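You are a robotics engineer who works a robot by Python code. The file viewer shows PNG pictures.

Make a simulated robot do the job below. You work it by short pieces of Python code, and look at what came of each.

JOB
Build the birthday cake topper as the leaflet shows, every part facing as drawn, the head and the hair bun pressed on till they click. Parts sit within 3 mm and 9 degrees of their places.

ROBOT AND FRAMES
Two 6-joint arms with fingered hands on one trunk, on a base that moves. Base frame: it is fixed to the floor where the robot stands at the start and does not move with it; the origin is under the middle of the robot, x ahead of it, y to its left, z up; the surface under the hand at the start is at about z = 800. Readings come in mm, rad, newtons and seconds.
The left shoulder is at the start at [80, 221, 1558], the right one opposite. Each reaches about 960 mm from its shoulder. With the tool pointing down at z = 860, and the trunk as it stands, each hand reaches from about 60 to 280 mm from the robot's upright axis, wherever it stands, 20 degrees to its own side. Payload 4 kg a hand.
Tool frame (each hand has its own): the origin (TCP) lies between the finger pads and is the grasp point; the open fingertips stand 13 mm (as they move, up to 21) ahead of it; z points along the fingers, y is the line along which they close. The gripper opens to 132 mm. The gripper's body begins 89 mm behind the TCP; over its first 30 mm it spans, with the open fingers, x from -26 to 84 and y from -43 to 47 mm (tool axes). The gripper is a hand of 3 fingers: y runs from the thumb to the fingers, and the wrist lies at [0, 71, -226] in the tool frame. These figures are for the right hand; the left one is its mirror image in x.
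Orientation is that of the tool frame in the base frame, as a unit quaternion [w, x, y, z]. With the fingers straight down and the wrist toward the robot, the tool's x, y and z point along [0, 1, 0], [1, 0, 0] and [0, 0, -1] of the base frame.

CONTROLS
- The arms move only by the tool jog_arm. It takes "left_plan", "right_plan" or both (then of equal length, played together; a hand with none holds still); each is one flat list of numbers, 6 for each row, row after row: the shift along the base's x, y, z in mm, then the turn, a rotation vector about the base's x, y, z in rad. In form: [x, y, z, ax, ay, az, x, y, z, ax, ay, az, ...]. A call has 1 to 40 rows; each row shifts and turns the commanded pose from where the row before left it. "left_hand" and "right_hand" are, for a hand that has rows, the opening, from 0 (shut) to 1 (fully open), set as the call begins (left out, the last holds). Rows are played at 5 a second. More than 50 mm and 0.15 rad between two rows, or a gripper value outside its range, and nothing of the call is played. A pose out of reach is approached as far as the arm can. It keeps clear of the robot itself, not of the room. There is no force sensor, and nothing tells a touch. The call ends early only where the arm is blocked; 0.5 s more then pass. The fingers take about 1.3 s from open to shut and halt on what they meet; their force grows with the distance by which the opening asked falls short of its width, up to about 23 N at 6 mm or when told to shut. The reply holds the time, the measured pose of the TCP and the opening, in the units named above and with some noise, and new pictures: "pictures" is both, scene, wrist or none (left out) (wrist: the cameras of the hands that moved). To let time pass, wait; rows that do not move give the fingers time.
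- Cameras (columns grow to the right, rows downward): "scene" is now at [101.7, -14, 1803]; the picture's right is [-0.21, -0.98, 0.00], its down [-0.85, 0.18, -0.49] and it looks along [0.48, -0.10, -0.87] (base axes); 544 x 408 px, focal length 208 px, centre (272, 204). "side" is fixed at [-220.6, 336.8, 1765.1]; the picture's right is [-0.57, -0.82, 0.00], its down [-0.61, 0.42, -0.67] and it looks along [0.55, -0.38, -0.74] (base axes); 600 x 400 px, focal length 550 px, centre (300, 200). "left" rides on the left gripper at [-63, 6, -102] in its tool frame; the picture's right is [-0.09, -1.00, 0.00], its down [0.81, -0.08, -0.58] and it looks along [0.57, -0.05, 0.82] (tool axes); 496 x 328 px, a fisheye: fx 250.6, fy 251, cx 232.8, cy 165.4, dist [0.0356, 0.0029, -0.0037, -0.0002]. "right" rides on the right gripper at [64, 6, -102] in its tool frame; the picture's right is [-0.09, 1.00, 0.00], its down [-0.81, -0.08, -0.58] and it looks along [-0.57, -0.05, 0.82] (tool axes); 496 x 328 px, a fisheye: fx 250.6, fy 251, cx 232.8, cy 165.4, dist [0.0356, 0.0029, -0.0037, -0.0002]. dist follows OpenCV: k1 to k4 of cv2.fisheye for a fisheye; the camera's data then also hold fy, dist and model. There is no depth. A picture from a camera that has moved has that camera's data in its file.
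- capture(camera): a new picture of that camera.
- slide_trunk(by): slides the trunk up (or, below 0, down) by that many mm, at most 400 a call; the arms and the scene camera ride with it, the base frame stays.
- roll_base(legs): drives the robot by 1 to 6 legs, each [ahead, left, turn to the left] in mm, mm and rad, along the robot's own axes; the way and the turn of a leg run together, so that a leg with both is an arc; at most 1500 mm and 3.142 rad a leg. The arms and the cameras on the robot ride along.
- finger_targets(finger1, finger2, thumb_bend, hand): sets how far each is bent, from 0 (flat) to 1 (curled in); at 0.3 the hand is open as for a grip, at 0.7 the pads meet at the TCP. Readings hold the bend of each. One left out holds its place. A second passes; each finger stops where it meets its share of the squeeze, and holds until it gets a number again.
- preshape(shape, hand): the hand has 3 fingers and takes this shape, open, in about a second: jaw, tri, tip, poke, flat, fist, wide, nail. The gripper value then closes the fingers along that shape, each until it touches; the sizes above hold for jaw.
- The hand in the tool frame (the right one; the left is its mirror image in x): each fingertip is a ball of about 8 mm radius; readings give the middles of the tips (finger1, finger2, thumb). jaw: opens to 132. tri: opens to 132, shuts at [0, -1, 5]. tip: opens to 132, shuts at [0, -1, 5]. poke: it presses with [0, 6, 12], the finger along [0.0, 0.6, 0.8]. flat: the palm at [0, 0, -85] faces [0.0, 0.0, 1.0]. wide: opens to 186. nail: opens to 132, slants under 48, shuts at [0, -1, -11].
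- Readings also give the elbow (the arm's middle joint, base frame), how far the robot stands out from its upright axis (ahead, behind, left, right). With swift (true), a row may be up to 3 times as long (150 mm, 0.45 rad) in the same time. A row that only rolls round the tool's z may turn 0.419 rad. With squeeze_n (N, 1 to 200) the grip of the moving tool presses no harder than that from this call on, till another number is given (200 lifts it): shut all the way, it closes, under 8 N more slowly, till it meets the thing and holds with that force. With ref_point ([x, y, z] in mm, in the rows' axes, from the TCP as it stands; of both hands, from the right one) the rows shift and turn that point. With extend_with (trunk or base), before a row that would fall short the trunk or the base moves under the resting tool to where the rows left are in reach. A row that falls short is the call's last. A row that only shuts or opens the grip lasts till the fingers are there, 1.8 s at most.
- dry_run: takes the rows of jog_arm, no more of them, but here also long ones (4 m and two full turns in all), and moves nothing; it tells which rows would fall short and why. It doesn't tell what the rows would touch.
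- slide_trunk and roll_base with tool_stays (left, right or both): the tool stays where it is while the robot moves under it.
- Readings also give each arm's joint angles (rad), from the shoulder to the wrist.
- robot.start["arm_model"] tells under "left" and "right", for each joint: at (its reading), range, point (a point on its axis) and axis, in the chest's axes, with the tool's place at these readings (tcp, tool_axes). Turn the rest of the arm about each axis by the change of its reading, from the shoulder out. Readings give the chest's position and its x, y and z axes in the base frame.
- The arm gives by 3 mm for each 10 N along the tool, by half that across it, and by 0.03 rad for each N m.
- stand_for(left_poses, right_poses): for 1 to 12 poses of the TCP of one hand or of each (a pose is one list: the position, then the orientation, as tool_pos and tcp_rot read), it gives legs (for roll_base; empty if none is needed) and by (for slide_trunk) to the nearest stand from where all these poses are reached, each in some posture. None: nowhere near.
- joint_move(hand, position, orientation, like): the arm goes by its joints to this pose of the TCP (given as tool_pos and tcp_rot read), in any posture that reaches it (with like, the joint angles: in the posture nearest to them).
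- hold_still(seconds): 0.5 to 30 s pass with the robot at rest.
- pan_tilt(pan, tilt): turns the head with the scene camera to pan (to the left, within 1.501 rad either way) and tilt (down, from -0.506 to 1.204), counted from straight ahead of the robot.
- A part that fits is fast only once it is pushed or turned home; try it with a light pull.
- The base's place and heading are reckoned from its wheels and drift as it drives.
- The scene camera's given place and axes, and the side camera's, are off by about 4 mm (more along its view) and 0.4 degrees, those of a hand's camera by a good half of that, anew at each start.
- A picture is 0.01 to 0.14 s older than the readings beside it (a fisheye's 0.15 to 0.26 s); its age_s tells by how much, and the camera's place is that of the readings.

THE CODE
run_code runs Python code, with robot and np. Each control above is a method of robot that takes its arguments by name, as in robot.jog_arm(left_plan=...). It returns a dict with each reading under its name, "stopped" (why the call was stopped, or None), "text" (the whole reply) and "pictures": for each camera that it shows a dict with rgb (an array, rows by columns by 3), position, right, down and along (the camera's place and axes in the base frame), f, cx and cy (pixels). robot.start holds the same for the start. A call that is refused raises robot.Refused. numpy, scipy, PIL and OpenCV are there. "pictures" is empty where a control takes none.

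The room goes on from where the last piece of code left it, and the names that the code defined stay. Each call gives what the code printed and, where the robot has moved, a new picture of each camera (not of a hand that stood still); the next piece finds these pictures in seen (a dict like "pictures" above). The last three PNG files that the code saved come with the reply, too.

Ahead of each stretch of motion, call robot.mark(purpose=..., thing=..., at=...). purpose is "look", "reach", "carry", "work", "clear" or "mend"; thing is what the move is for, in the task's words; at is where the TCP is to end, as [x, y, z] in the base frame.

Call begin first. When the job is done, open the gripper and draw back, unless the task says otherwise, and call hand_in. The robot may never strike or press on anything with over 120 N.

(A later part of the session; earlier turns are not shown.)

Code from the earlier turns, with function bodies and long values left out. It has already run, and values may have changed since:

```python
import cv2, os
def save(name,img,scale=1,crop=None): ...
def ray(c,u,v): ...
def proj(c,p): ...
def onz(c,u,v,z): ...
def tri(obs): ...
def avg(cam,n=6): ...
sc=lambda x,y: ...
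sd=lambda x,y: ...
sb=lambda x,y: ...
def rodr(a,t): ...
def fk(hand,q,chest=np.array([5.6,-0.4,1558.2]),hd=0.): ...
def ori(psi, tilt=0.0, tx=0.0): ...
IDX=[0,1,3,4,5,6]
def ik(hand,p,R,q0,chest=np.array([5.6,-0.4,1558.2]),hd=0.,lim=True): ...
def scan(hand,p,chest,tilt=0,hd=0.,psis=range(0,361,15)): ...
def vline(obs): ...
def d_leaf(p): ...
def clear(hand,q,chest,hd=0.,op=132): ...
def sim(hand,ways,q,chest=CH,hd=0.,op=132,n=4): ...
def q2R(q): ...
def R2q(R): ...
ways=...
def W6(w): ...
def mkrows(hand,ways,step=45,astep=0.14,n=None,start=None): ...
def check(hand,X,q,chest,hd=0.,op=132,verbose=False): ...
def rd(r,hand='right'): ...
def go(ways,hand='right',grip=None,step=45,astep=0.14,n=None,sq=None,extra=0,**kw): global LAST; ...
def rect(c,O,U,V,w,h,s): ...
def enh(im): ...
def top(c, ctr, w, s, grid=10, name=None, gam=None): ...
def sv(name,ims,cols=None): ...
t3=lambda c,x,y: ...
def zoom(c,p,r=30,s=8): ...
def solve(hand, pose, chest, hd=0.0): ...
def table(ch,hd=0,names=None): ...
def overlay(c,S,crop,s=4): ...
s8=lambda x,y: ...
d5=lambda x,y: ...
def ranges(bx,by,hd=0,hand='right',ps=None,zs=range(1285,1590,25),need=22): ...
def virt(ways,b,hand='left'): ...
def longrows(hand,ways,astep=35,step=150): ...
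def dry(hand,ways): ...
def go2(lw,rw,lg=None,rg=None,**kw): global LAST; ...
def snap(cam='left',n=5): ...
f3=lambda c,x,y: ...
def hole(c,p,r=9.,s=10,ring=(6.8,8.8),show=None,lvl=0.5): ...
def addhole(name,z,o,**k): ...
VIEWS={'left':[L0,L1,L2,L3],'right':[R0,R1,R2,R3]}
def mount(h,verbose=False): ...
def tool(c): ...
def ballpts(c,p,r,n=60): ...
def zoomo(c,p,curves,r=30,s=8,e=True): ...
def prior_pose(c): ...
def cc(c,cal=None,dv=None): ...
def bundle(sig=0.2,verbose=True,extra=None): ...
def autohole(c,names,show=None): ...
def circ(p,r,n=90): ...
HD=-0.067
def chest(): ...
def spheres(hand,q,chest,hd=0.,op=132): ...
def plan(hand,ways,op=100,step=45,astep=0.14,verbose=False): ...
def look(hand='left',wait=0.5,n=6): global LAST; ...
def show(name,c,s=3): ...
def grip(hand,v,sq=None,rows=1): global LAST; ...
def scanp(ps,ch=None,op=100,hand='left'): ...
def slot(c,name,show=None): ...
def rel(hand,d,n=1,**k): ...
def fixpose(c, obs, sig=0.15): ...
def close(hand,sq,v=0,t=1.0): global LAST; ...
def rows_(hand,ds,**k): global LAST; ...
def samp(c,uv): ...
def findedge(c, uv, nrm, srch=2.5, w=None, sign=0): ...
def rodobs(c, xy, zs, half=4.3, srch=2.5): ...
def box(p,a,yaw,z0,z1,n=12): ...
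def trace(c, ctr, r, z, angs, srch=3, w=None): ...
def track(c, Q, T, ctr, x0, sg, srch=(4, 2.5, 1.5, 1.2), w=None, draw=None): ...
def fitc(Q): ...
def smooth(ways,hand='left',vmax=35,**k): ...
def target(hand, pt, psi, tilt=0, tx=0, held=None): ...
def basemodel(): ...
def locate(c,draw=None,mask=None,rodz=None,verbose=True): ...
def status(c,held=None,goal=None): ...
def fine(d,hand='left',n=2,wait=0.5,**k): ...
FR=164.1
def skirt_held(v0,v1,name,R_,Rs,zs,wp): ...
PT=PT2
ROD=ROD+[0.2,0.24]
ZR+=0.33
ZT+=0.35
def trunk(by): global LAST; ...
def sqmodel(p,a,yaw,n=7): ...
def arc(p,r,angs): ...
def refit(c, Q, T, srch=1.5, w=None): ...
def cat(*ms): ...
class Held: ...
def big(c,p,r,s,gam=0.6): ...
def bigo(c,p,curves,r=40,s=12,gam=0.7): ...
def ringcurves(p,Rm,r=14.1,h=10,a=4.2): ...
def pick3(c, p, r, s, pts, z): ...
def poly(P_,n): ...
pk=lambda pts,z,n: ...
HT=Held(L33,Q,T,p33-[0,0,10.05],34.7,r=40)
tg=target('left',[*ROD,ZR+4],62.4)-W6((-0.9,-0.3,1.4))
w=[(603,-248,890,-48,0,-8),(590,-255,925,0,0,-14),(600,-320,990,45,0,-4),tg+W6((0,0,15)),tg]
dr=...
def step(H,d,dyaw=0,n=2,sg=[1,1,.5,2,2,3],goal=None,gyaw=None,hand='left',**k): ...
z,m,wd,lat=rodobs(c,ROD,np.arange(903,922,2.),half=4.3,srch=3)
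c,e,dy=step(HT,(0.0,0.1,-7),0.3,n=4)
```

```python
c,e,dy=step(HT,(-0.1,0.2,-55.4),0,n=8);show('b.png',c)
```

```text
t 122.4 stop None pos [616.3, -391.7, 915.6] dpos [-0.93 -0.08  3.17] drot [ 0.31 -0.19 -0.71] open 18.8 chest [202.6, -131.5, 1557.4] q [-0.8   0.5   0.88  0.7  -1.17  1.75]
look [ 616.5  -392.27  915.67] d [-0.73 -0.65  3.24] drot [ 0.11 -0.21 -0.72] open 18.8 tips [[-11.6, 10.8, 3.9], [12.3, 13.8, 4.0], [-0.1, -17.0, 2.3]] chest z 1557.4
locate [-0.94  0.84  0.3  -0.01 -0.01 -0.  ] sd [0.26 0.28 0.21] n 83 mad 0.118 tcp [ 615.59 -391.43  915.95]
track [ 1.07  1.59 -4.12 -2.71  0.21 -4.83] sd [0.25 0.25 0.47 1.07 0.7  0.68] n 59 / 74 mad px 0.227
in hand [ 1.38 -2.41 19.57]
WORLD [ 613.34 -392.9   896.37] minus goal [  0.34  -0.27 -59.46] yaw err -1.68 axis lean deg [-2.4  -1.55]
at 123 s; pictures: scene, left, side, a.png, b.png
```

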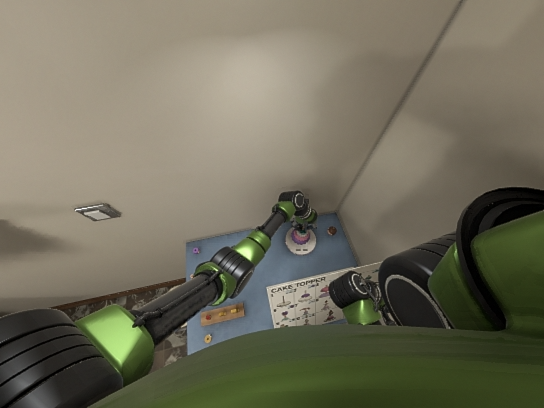

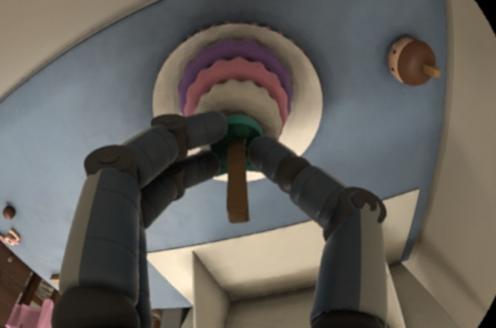

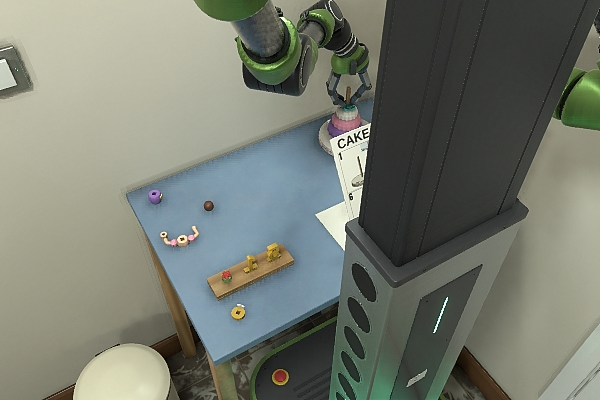

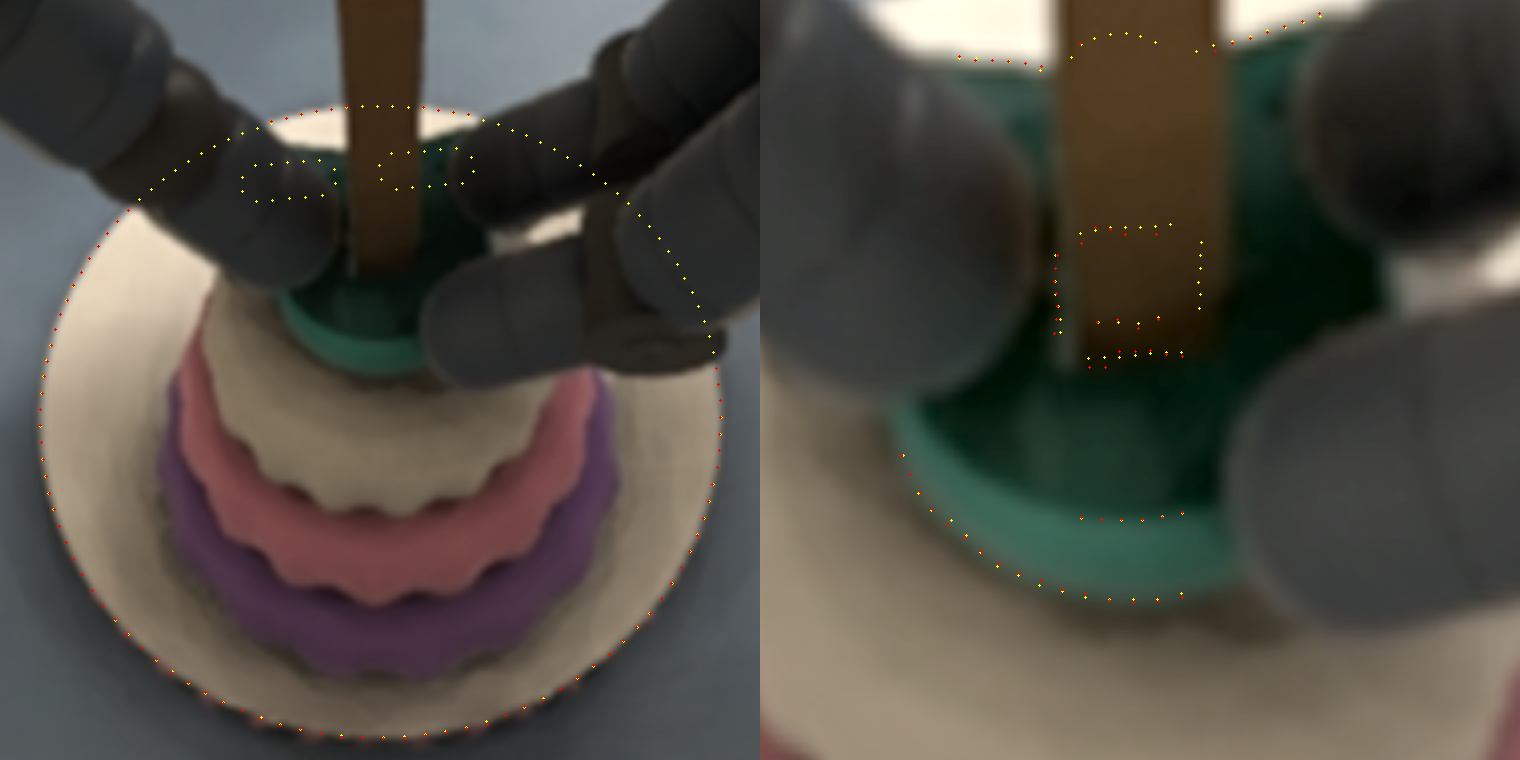

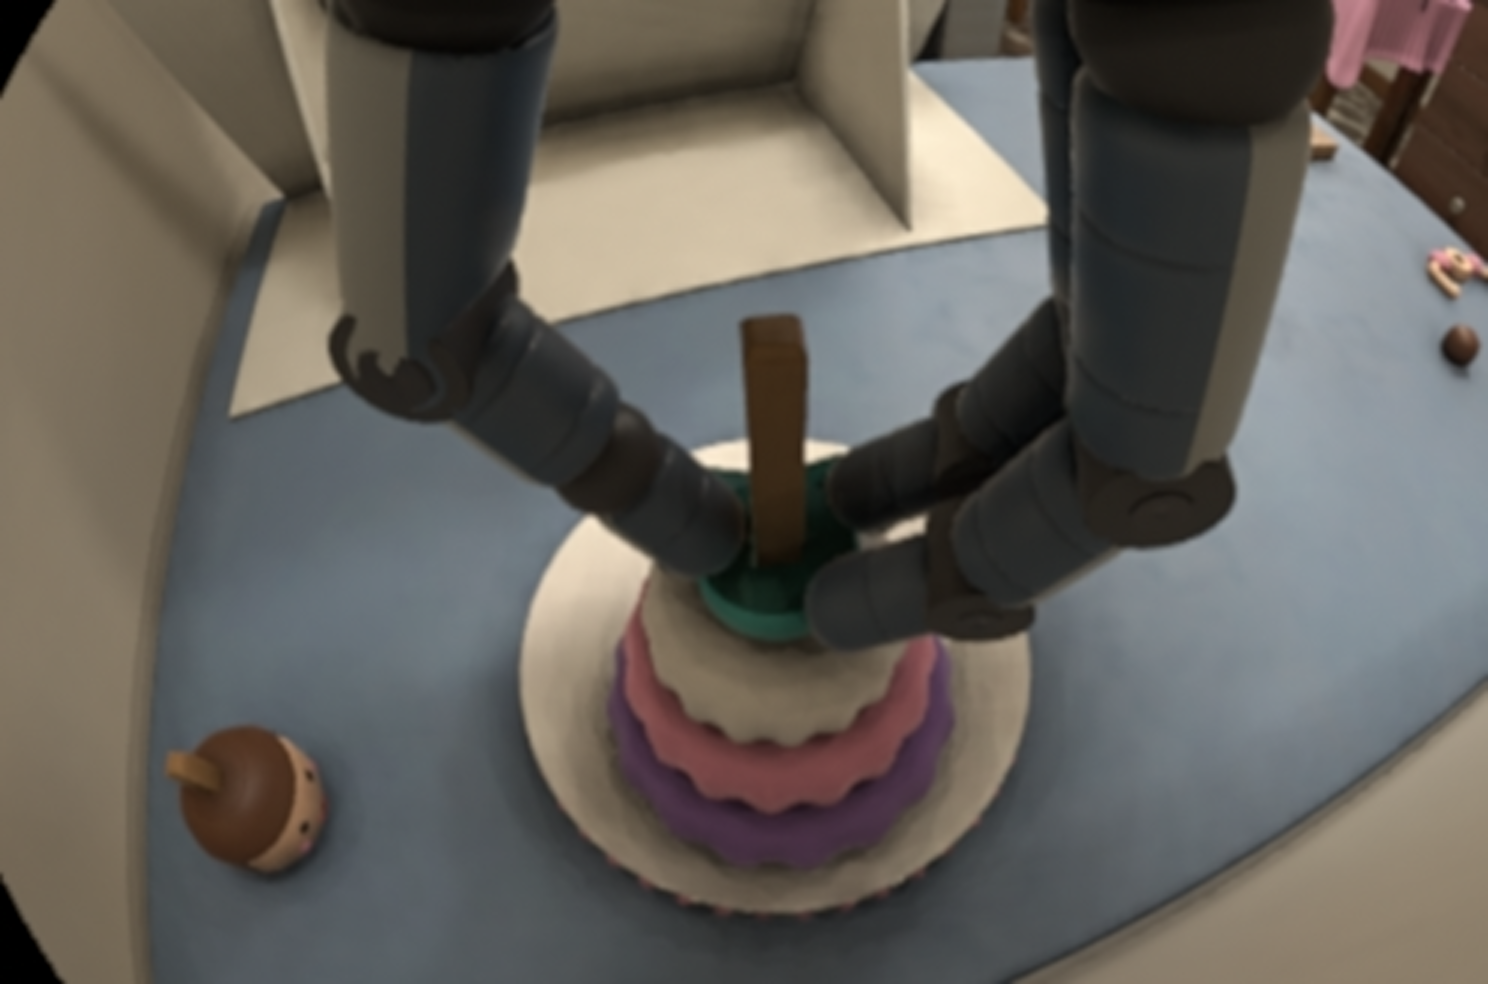

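```python
import inspect
v=snap('left',4);show('a.png',v,2)
s_=snap('scene',3);save('b.png',s_['rgb'],2)
d_=snap('side',3);save('c.png',d_['rgb'],2)
print([len(VIEWS[k]) for k in VIEWS])
```

```text
[47, 4]
at 123 s; pictures: a.png, b.png, c.png
```

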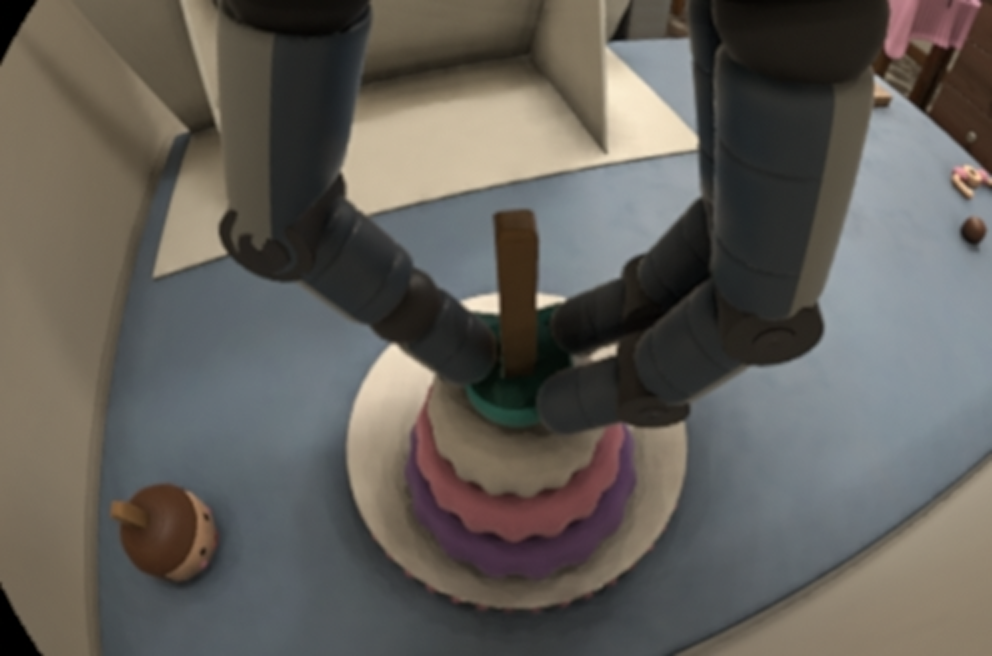

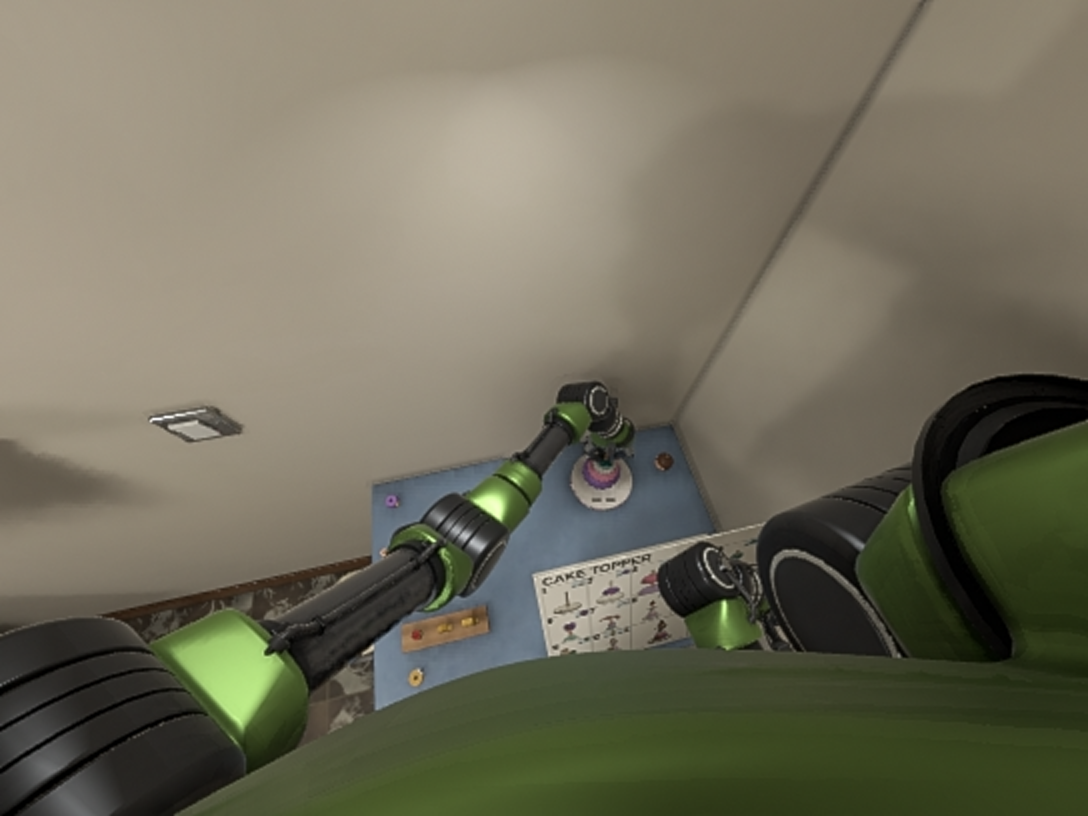

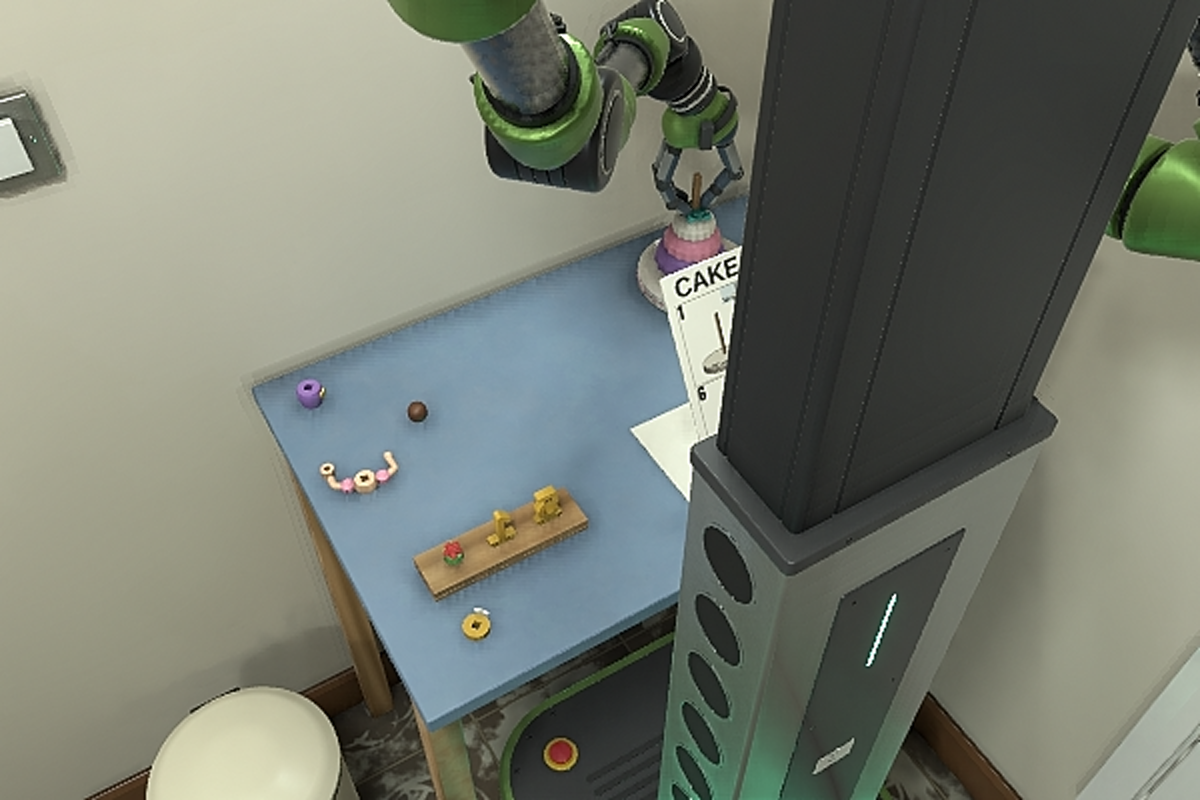

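```python
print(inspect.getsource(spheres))
robot.mark(purpose='clear',thing='sash',at=[617,-392,985])
grip('left',0.42,sq=20,rows=2)
v=look('left',wait=0.4,n=6);dr=[];c=locate(v,dr)
show('a.png',v,2)
sv('b.png',[bigo(c,np.r_[ROD,905],[(circ([*ROD,905.4],16),(255,255,0)),(box(ROD,4,FR,905.4,ZR),(255,0,0))],r=50,s=9)])
ways=[[617.2,-391.6,975,63.3,0,0],[625,-330,1000,70,0,0],[665,20,950,125,0,0],[681,112,900,146,0,0],[683.3,118.1,870,146,0,0]]
plan('left',ways,op=56,verbose=True)
scanp([[683.3,118.1,820,146,0,0],[683.3,118.1,820,152,0,0],[613,-392.6,975,79,0,0],[613,-392.6,920,79,0,0],[613,-392.6,975,85,0,0]],op=50)
```

```text
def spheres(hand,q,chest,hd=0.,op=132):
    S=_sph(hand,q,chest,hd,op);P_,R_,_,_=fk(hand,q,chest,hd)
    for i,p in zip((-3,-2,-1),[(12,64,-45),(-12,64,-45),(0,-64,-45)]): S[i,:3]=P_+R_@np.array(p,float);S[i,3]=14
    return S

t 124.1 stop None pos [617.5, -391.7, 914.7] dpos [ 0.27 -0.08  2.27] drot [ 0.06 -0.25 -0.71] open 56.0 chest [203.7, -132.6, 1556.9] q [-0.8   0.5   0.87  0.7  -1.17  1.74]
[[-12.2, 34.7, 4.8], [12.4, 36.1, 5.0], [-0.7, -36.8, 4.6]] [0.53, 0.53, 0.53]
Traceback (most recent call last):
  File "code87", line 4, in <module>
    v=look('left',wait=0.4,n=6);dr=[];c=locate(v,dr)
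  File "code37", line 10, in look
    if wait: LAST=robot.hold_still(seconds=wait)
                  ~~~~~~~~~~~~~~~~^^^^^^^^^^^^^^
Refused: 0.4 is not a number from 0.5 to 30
at 124 s; pictures: scene, left, side
```

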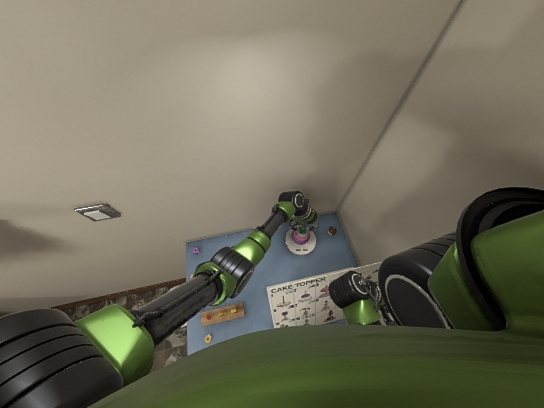

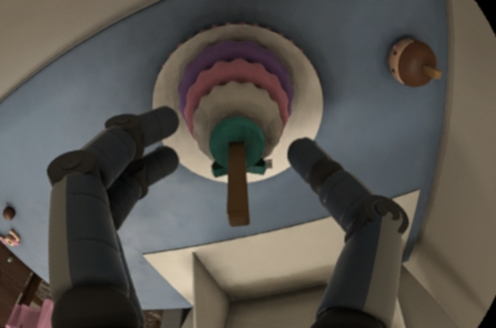

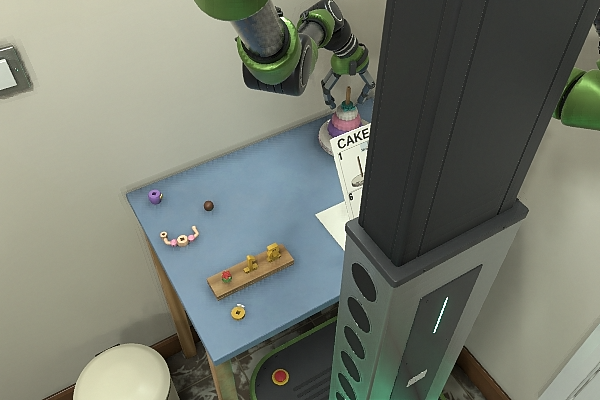

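```python
v=look('left',wait=0.5,n=6);dr=[];c=locate(v,dr)
show('a.png',v,2)
sv('b.png',[bigo(c,np.r_[ROD,905],[(circ([*ROD,905.4],16),(255,255,0)),(box(ROD,4,FR,905.4,ZR),(255,0,0))],r=50,s=9)])
ways=[[617.2,-391.6,975,63.3,0,0],[625,-330,1000,70,0,0],[665,20,950,125,0,0],[681,112,900,146,0,0],[683.3,118.1,870,146,0,0]]
plan('left',ways,op=56,verbose=True)
scanp([[683.3,118.1,820,146,0,0],[683.3,118.1,820,152,0,0],[613,-392.6,975,79,0,0],[613,-392.6,920,79,0,0],[613,-392.6,975,85,0,0]],op=50)
```

```text
look [ 617.55 -391.83  914.68] d [ 0.32 -0.21  2.25] drot [ 0.11 -0.27 -0.68] open 56.0 tips [[-12.2, 34.7, 4.8], [12.4, 36.1, 5.0], [-0.7, -36.8, 4.6]] chest z 1556.9
locate [-1.32  0.19  0.19 -0.01 -0.02  0.01] sd [0.27 0.27 0.2 ] n 94 mad 0.117 tcp [ 616.25 -391.67  914.85]
[ 617. -392.  912.   63.    0.    0.] [-0.79  0.51  0.83  0.71 -1.15  1.73] 0.2 [ 13. 155. 108.]
[ 617. -392.  956.   63.    0.    0.] [-0.79  0.47  1.03  0.67 -1.27  1.84] 0.1 [ 13. 155. 107.]
[ 618. -388.  982.   64.    0.    0.] [-0.79  0.45  1.14  0.66 -1.34  1.89] 0.0 [ 13. 159. 107.]
[ 623. -350.  998.   68.    0.    0.] [-0.73  0.36  1.33  0.64 -1.41  1.97] 0.0 [  9. 196. 107.]
[ 627. -311. 1000.   72.    0.    0.] [-0.68  0.27  1.46  0.63 -1.43  2.01] 0.0 [  6. 233. 111.]
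[ 631. -275.  998.   77.    0.    0.] [-0.62  0.2   1.55  0.62 -1.43  2.05] 0.0 [  3. 268. 120.]
[ 635. -237.  996.   82.    0.    0.] [-0.55  0.13  1.63  0.61 -1.43  2.07] 0.0 [  1. 306. 132.]
[ 640. -199.  992.   88.    0.    0.] [-0.48  0.07  1.7   0.61 -1.42  2.09] 0.0 [  0. 344. 145.]
[ 644. -160.  987.   94.    0.    0.] [-0.4   0.01  1.75  0.6  -1.4   2.11] 0.0 [ -0. 383. 159.]
[ 648. -122.  981.  100.    0.    0.] [-0.31 -0.04  1.79  0.59 -1.38  2.12] 0.0 [ -0. 422. 173.]
[652. -85. 974. 106.   0.   0.] [-0.22 -0.08  1.81  0.59 -1.36  2.12] 0.0 [  1. 462. 185.]
[656. -48. 967. 112.   0.   0.] [-0.13 -0.11  1.82  0.59 -1.33  2.12] 0.0 [  2. 501. 194.]
[660. -14. 959. 119.   0.   0.] [-0.03 -0.13  1.82  0.58 -1.3   2.13] 0.0 [  4. 540. 202.]
[665.  19. 950. 125.   0.   0.] [ 0.05 -0.14  1.8   0.58 -1.27  2.13] 0.0 [  6. 577. 207.]
[670.  54. 940. 133.   0.   0.] [ 0.14 -0.14  1.77  0.56 -1.21  2.16] 0.0 [  9. 609. 211.]
[676.  87. 924. 141.   0.   0.] [ 0.22 -0.13  1.72  0.55 -1.14  2.2 ] 0.0 [  5. 608. 214.]
[680. 110. 904. 146.   0.   0.] [ 0.27 -0.12  1.65  0.55 -1.07  2.19] 0.0 [ -1. 608. 214.]
[683. 118. 870. 146.   0.   0.] [ 0.29 -0.09  1.51  0.59 -1.    2.11] 0.0 [ -3. 608. 213.]
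17 rows; clear [ -3. 155. 107.] err 0.2 q [ 0.29 -0.09  1.51  0.59 -1.    2.11] | every row is in reach
[683.3, 118.1, 820, 146, 0, 0] err 0 margin 0.96 3 [ -3. 610. 212.] [ 0.29 -0.04  1.31  0.66 -0.87  2.  ]
[683.3, 118.1, 820, 152, 0, 0] err 0 margin 0.88 6 [ -6. 610. 212.] [ 0.27 -0.05  1.33  0.61 -0.8   2.12]
[613, -392.6, 975, 79, 0, 0] err 0 margin 0.83 5 [ 14. 149.  97.] [-0.82  0.4   1.2   0.57 -1.18  2.16]
[613, -392.6, 920, 79, 0, 0] err 0 margin 0.64 3 [ 14. 149.  93.] [-0.82  0.43  0.99  0.62 -1.03  2.04]
[613, -392.6, 975, 85, 0, 0] err 0 margin 0.73 6 [ 14. 149.  94.] [-0.83  0.38  1.23  0.52 -1.12  2.27]
at 125 s; pictures: scene, side, a.png, b.png
```

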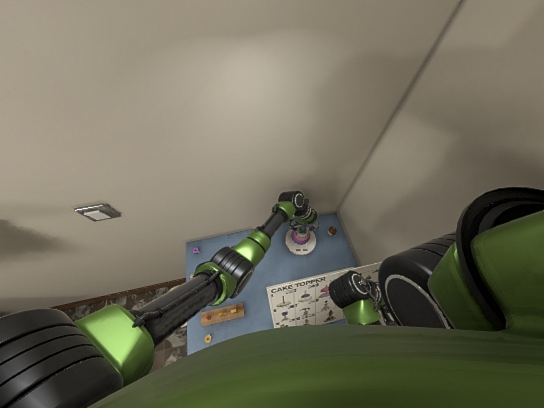

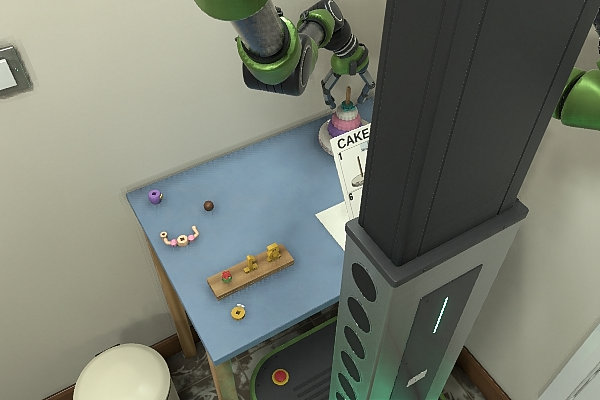

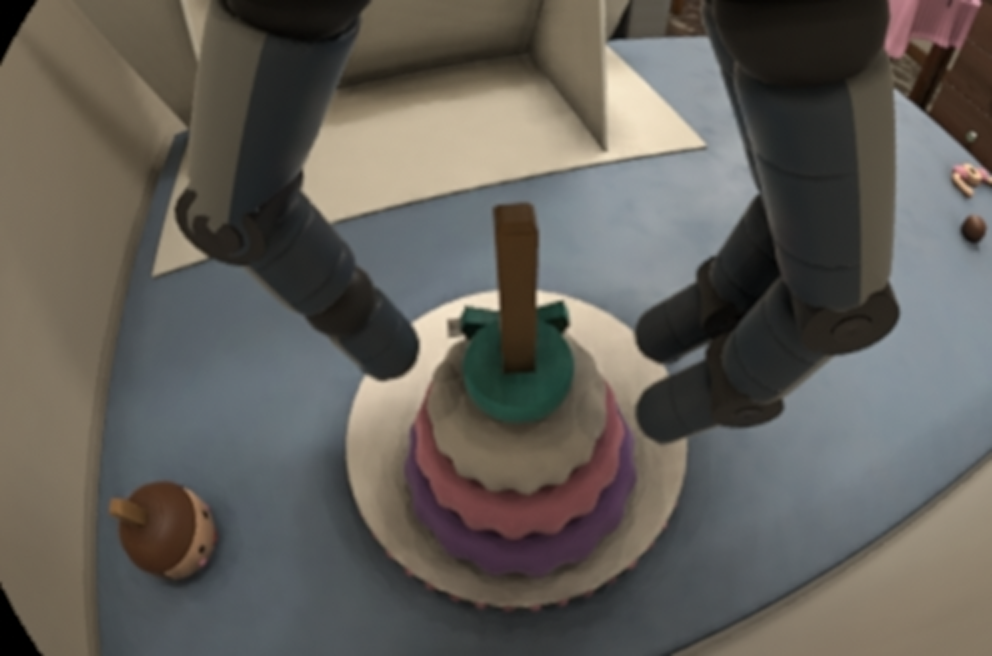

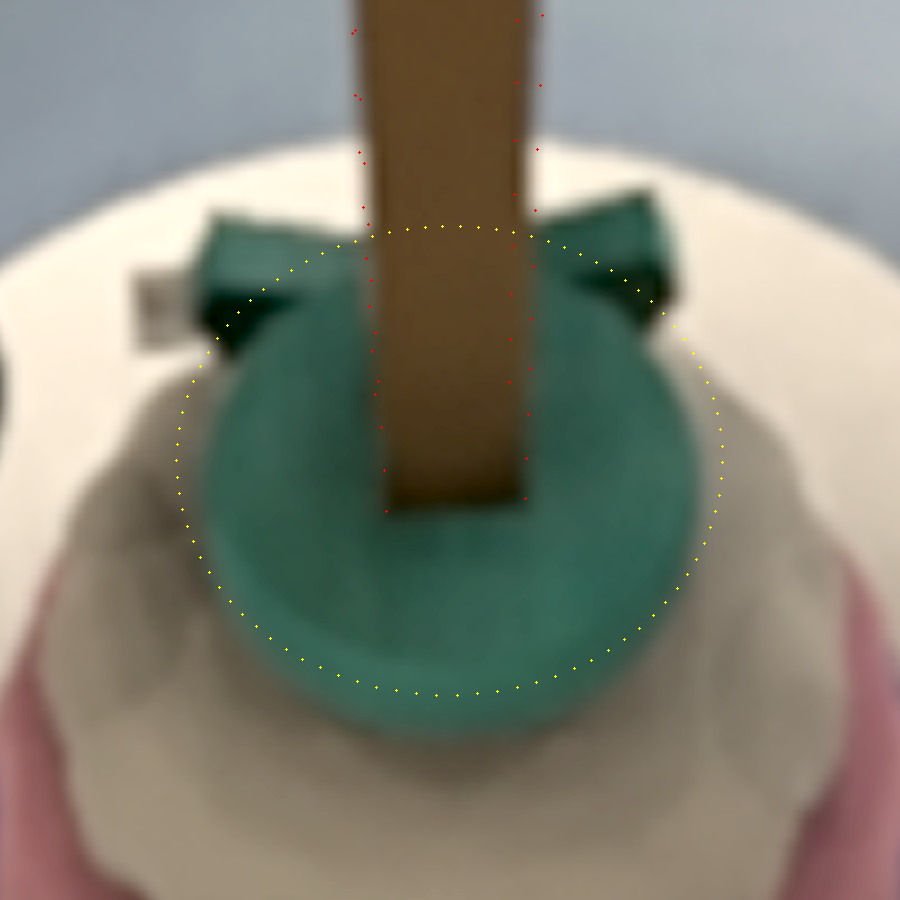

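```python
L=VIEWS['left']
ims=[]
for i in (22,23,24,25,26):
    c=cc(L[i]);p=PT['bodice']-[0,0,12];D=np.linalg.norm(p-c['position']);u=proj(c,p);print(i,c['ep'],c['position'].round(),round(D),u.round())
    if 0<u[0]<496 and 0<u[1]<328:
        r=28*250/D;ims.append(big(c,p,r,250/r)[::-1,::-1])
sv('a.png',ims,3)
def detail(hand,p,op=50,ch=None):
    ch=chest() if ch is None else ch
    q,e,m,j=solve(hand,p,ch,HD);S=spheres(hand,q,ch,HD,op);w=((742+0.062*S[:,1]-S[:,0])*0.998-S[:,3]);print(p,'e',round(e),'m',round(m,2),j,'arm',w[:-7].min().round(),'body,cam,tips,knuckles',w[-7:].round(),q[IDX])
for ps,t in [(146,0),(135,0),(128,0),(128,8),(128,12),(120,12),(-129,0),(-120,0),(-140,0)]:
    detail('left',[683.3,118.1,820,ps,t,0])
for ps,t in [(61,0),(61,8),(61,12),(53,12),(-196,0),(-180,0),(-160,0),(-140,0),(-120,0)]:
    detail('left',[613,-392.6,980,ps,t,0]);detail('left',[613,-392.6,925,ps,t,0])
```

```text
22 1 [ 630. -329. 1077.] 523 [ 182. -257.]
23 1 [ 630. -330. 1070.] 520 [ 180. -260.]
24 1 [ 631. -330.  978.] 481 [ 171. -283.]
25 1 [ 631. -330.  978.] 481 [ 170. -283.]
26 1 [614.  77. 918.] 134 [380. 101.]
[683.3, 118.1, 820, 146, 0, 0] e 0 m 0.96 3 arm 48.0 body,cam,tips,knuckles [ 22.  13.  82.  25. 113. 101.  -3.] [ 0.29 -0.04  1.31  0.66 -0.87  2.  ]
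[683.3, 118.1, 820, 135, 0, 0] e 0 m 0.93 3 arm 45.0 body,cam,tips,knuckles [ 22.   2.  79.  29. 108.  92.   4.] [ 0.31 -0.01  1.28  0.71 -1.    1.79]
[683.3, 118.1, 820, 128, 0, 0] e 0 m 0.91 3 arm 43.0 body,cam,tips,knuckles [ 22.  -4.  76.  32. 103.  85.   9.] [ 0.33  0.01  1.26  0.73 -1.08  1.68]
[683.3, 118.1, 820, 128, 8, 0] e 0 m 0.98 3 arm 61.0 body,cam,tips,knuckles [ 34.   8.  76.  32. 108.  90.  14.] [ 0.29 -0.07  1.33  0.72 -0.95  1.63]
[683.3, 118.1, 820, 128, 12, 0] e 0 m 1.01 3 arm 70.0 body,cam,tips,knuckles [ 40.  14.  76.  32. 110.  93.  16.] [ 0.27 -0.1   1.36  0.71 -0.88  1.6 ]
[683.3, 118.1, 820, 120, 12, 0] e 0 m 0.99 3 arm 70.0 body,cam,tips,knuckles [ 42.  10.  72.  36. 105.  85.  24.] [ 0.3  -0.08  1.34  0.75 -0.99  1.45]
[683.3, 118.1, 820, -129, 0, 0] e 0 m 0.94 3 arm 41.0 body,cam,tips,knuckles [22. 96. 73. 35. 79. 99. 15.] [ 0.01 -0.02  1.29 -0.7  -0.95 -1.87]
[683.3, 118.1, 820, -120, 0, 0] e 0 m 0.92 3 arm 37.0 body,cam,tips,knuckles [ 22. 100.  69.  39.  70.  91.  23.] [-0.01  0.    1.27 -0.73 -1.05 -1.72]
[683.3, 118.1, 820, -140, 0, 0] e 0 m 0.91 6 arm 45.0 body,cam,tips,knuckles [ 22.  88.  78.  30.  90. 107.   6.] [ 0.04 -0.05  1.32 -0.62 -0.82 -2.09]
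[613, -392.6, 980, 61, 0, 0] e 0 m 0.65 5 arm 20.0 body,cam,tips,knuckles [ 60.  18.  78. 107.  74.  52. 118.] [-0.8   0.46  1.12  0.67 -1.35  1.86]
[613, -392.6, 925, 61, 0, 0] e 0 m 0.54 3 arm 20.0 body,cam,tips,knuckles [ 60.  18.  78. 107.  74.  52. 118.] [-0.8   0.5   0.89  0.7  -1.21  1.73]
[613, -392.6, 980, 61, 8, 0] e 0 m -1.18 3 arm 48.0 body,cam,tips,knuckles [ 75.  32.  78. 107.  79.  58. 124.] [-0.82  1.36 -0.83  1.41 -0.6   0.66]
[613, -392.6, 925, 61, 8, 0] e 0 m 0.71 3 arm 48.0 body,cam,tips,knuckles [ 75.  32.  78. 107.  79.  58. 124.] [-0.82  0.39  1.06  0.67 -1.13  1.71]
[613, -392.6, 980, 61, 12, 0] e 0 m -1.24 3 arm 62.0 body,cam,tips,knuckles [ 82.  40.  78. 107.  82.  61. 126.] [-0.83  1.37 -0.89  1.57 -0.57  0.46]
[613, -392.6, 925, 61, 12, 0] e 0 m -1.05 3 arm 62.0 body,cam,tips,knuckles [ 82.  40.  78. 107.  82.  61. 126.] [-0.83  1.21 -0.7   1.52 -0.57  0.52]
[613, -392.6, 980, 53, 12, 0] e 0 m -1.21 3 arm 51.0 body,cam,tips,knuckles [ 80.  42.  74. 111.  73.  53. 134.] [-0.81  1.36 -0.86  1.4  -0.64  0.49]
[613, -392.6, 925, 53, 12, 0] e 0 m 0.73 3 arm 51.0 body,cam,tips,knuckles [ 80.  42.  74. 111.  73.  53. 134.] [-0.81  0.37  1.08  0.69 -1.17  1.54]
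[613, -392.6, 980, -196, 0, 0] e 0 m 0.75 6 arm 90.0 body,cam,tips,knuckles [ 60.  71. 125.  60. 156. 150.  28.] [-1.    0.39  1.24 -0.52 -1.15 -2.25]
[613, -392.6, 925, -196, 0, 0] e 0 m 0.69 3 arm 90.0 body,cam,tips,knuckles [ 60.  71. 125.  60. 156. 150.  28.] [-1.    0.41  1.04 -0.57 -1.   -2.15]
[613, -392.6, 980, -180, 0, 0] e 0 m 0.72 5 arm 90.0 body,cam,tips,knuckles [ 60.  88. 125.  60. 154. 155.  27.] [-1.02  0.44  1.16 -0.63 -1.29 -1.97]
[613, -392.6, 925, -180, 0, 0] e 0 m -0.87 3 arm 90.0 body,cam,tips,knuckles [ 60.  88. 125.  60. 154. 155.  27.] [-1.02  1.17 -0.52 -1.19 -0.66 -1.07]
[613, -392.6, 980, -160, 0, 0] e 0 m 0.53 5 arm 88.0 body,cam,tips,knuckles [ 60. 110. 123.  62. 144. 154.  32.] [-1.04  0.52  1.03 -0.69 -1.48 -1.65]
[613, -392.6, 925, -160, 0, 0] e 0 m 0.43 3 arm 88.0 body,cam,tips,knuckles [ 60. 110. 123.  62. 144. 154.  32.] [-1.04  0.57  0.78 -0.71 -1.33 -1.52]
[613, -392.6, 980, -140, 0, 0] e 0 m 0.36 5 arm 83.0 body,cam,tips,knuckles [ 60. 127. 116.  69. 129. 145.  44.] [-1.03  0.61  0.87 -0.68 -1.65 -1.34]
[613, -392.6, 925, -140, 0, 0] e 0 m 0.18 3 arm 83.0 body,cam,tips,knuckles [ 60. 127. 116.  69. 129. 145.  44.] [-1.03  0.71  0.53 -0.68 -1.46 -1.19]
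[613, -392.6, 980, -120, 0, 0] e 0 m 0.23 5 arm 76.0 body,cam,tips,knuckles [ 60. 138. 107.  78. 108. 130.  62.] [-1.02  0.72  0.67 -0.59 -1.78 -1.02]
[613, -392.6, 925, -120, 0, 0] e 14 m -0.08 3 arm 81.0 body,cam,tips,knuckles [ 66. 144. 113.  83. 114. 135.  68.] [-1.02  0.85  0.27 -0.57 -1.54 -0.87]
at 125 s; pictures: a.png
```

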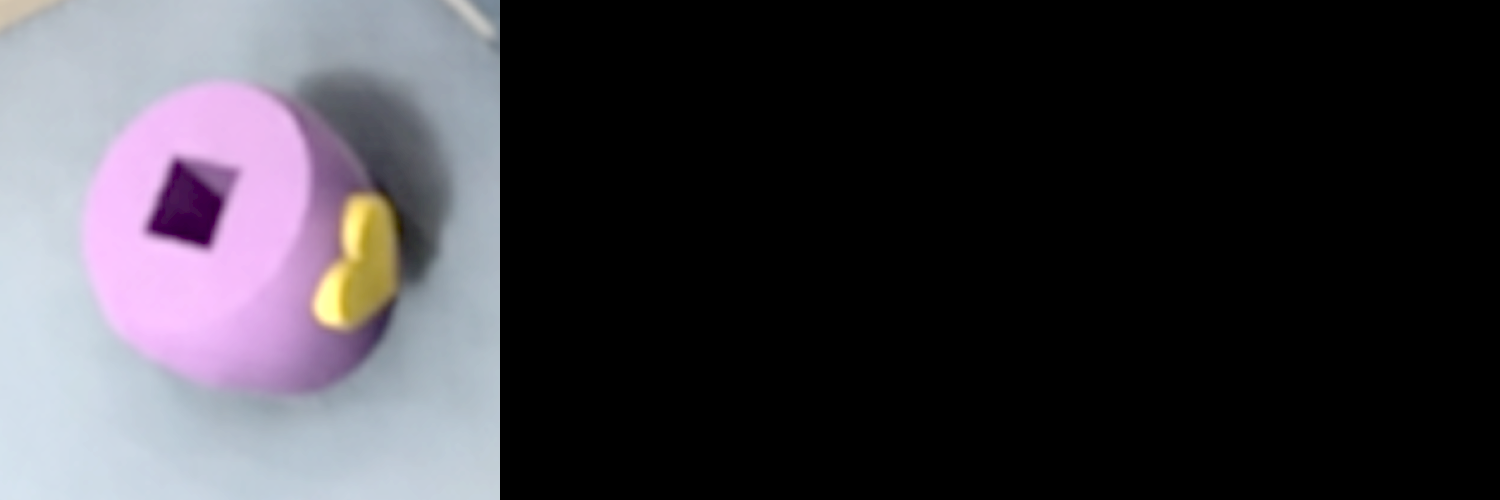

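```python
c=cc(L[26]);im=enh(c['rgb']).copy();im=cv2.resize(im,None,fx=3,fy=3,interpolation=cv2.INTER_CUBIC)
ys=np.arange(-200,200,10.)
for dx,col in [(-20,(0,255,0)),(-10,(0,255,255)),(0,(255,0,0))]:
    for a in proj(c,np.c_[742+dx+0.062*ys,ys,0*ys+ZT]): cv2.circle(im,(int(a[0]*3+1),int(a[1]*3+1)),2,col,-1)
sv('a.png',[im[::-1,::-1]])
c1=cc(L[-1]);Rt=c1['Rt'];t=c1['tcp']
for nm,(x,y),xs in [('thumb knuckle',(177,205),(0,-9)),('finger knuckle',(899,310),(-12,-21))]:
    u,v=495.5-x/2,327.5-y/2;d=Rt.T@ray(c1,u,v);o=Rt.T@(c1['position']-t)
    print(nm,[o+d*(xx-o[0])/d[0] for xx in xs])
d_=snap('side',6)
pc=c1['position'];print(pc,proj(d_,pc))
sv('b.png',[zoomo(d_,pc,[(proj(d_,ballpts(d_,t+Rt@[-64,6,-110],26)),(255,0,0)),(proj(d_,np.array([pc,t])),(255,255,0))],r=45,s=10)])
sv('c.png',[bigo(c,PT['bodice']-[0,0,12],[(circ(PT['bodice'],13),(255,255,0)),(circ([*PT['bodice'][:2],ZT],13),(255,0,0)),(circ([*PT['bodice'][:2],ZT],11),(0,255,0))],r=45,s=10)])
```

```text
thumb knuckle [array([  0.  , -75.81, -44.3 ]), array([ -9.  , -64.59, -52.37])]
finger knuckle [array([-12.  ,  71.52, -40.87]), array([-21.  ,  60.59, -51.31])]
[ 677.   -416.62 1018.41] [345.06  49.74]
at 125 s; pictures: a.png, b.png, c.png
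```

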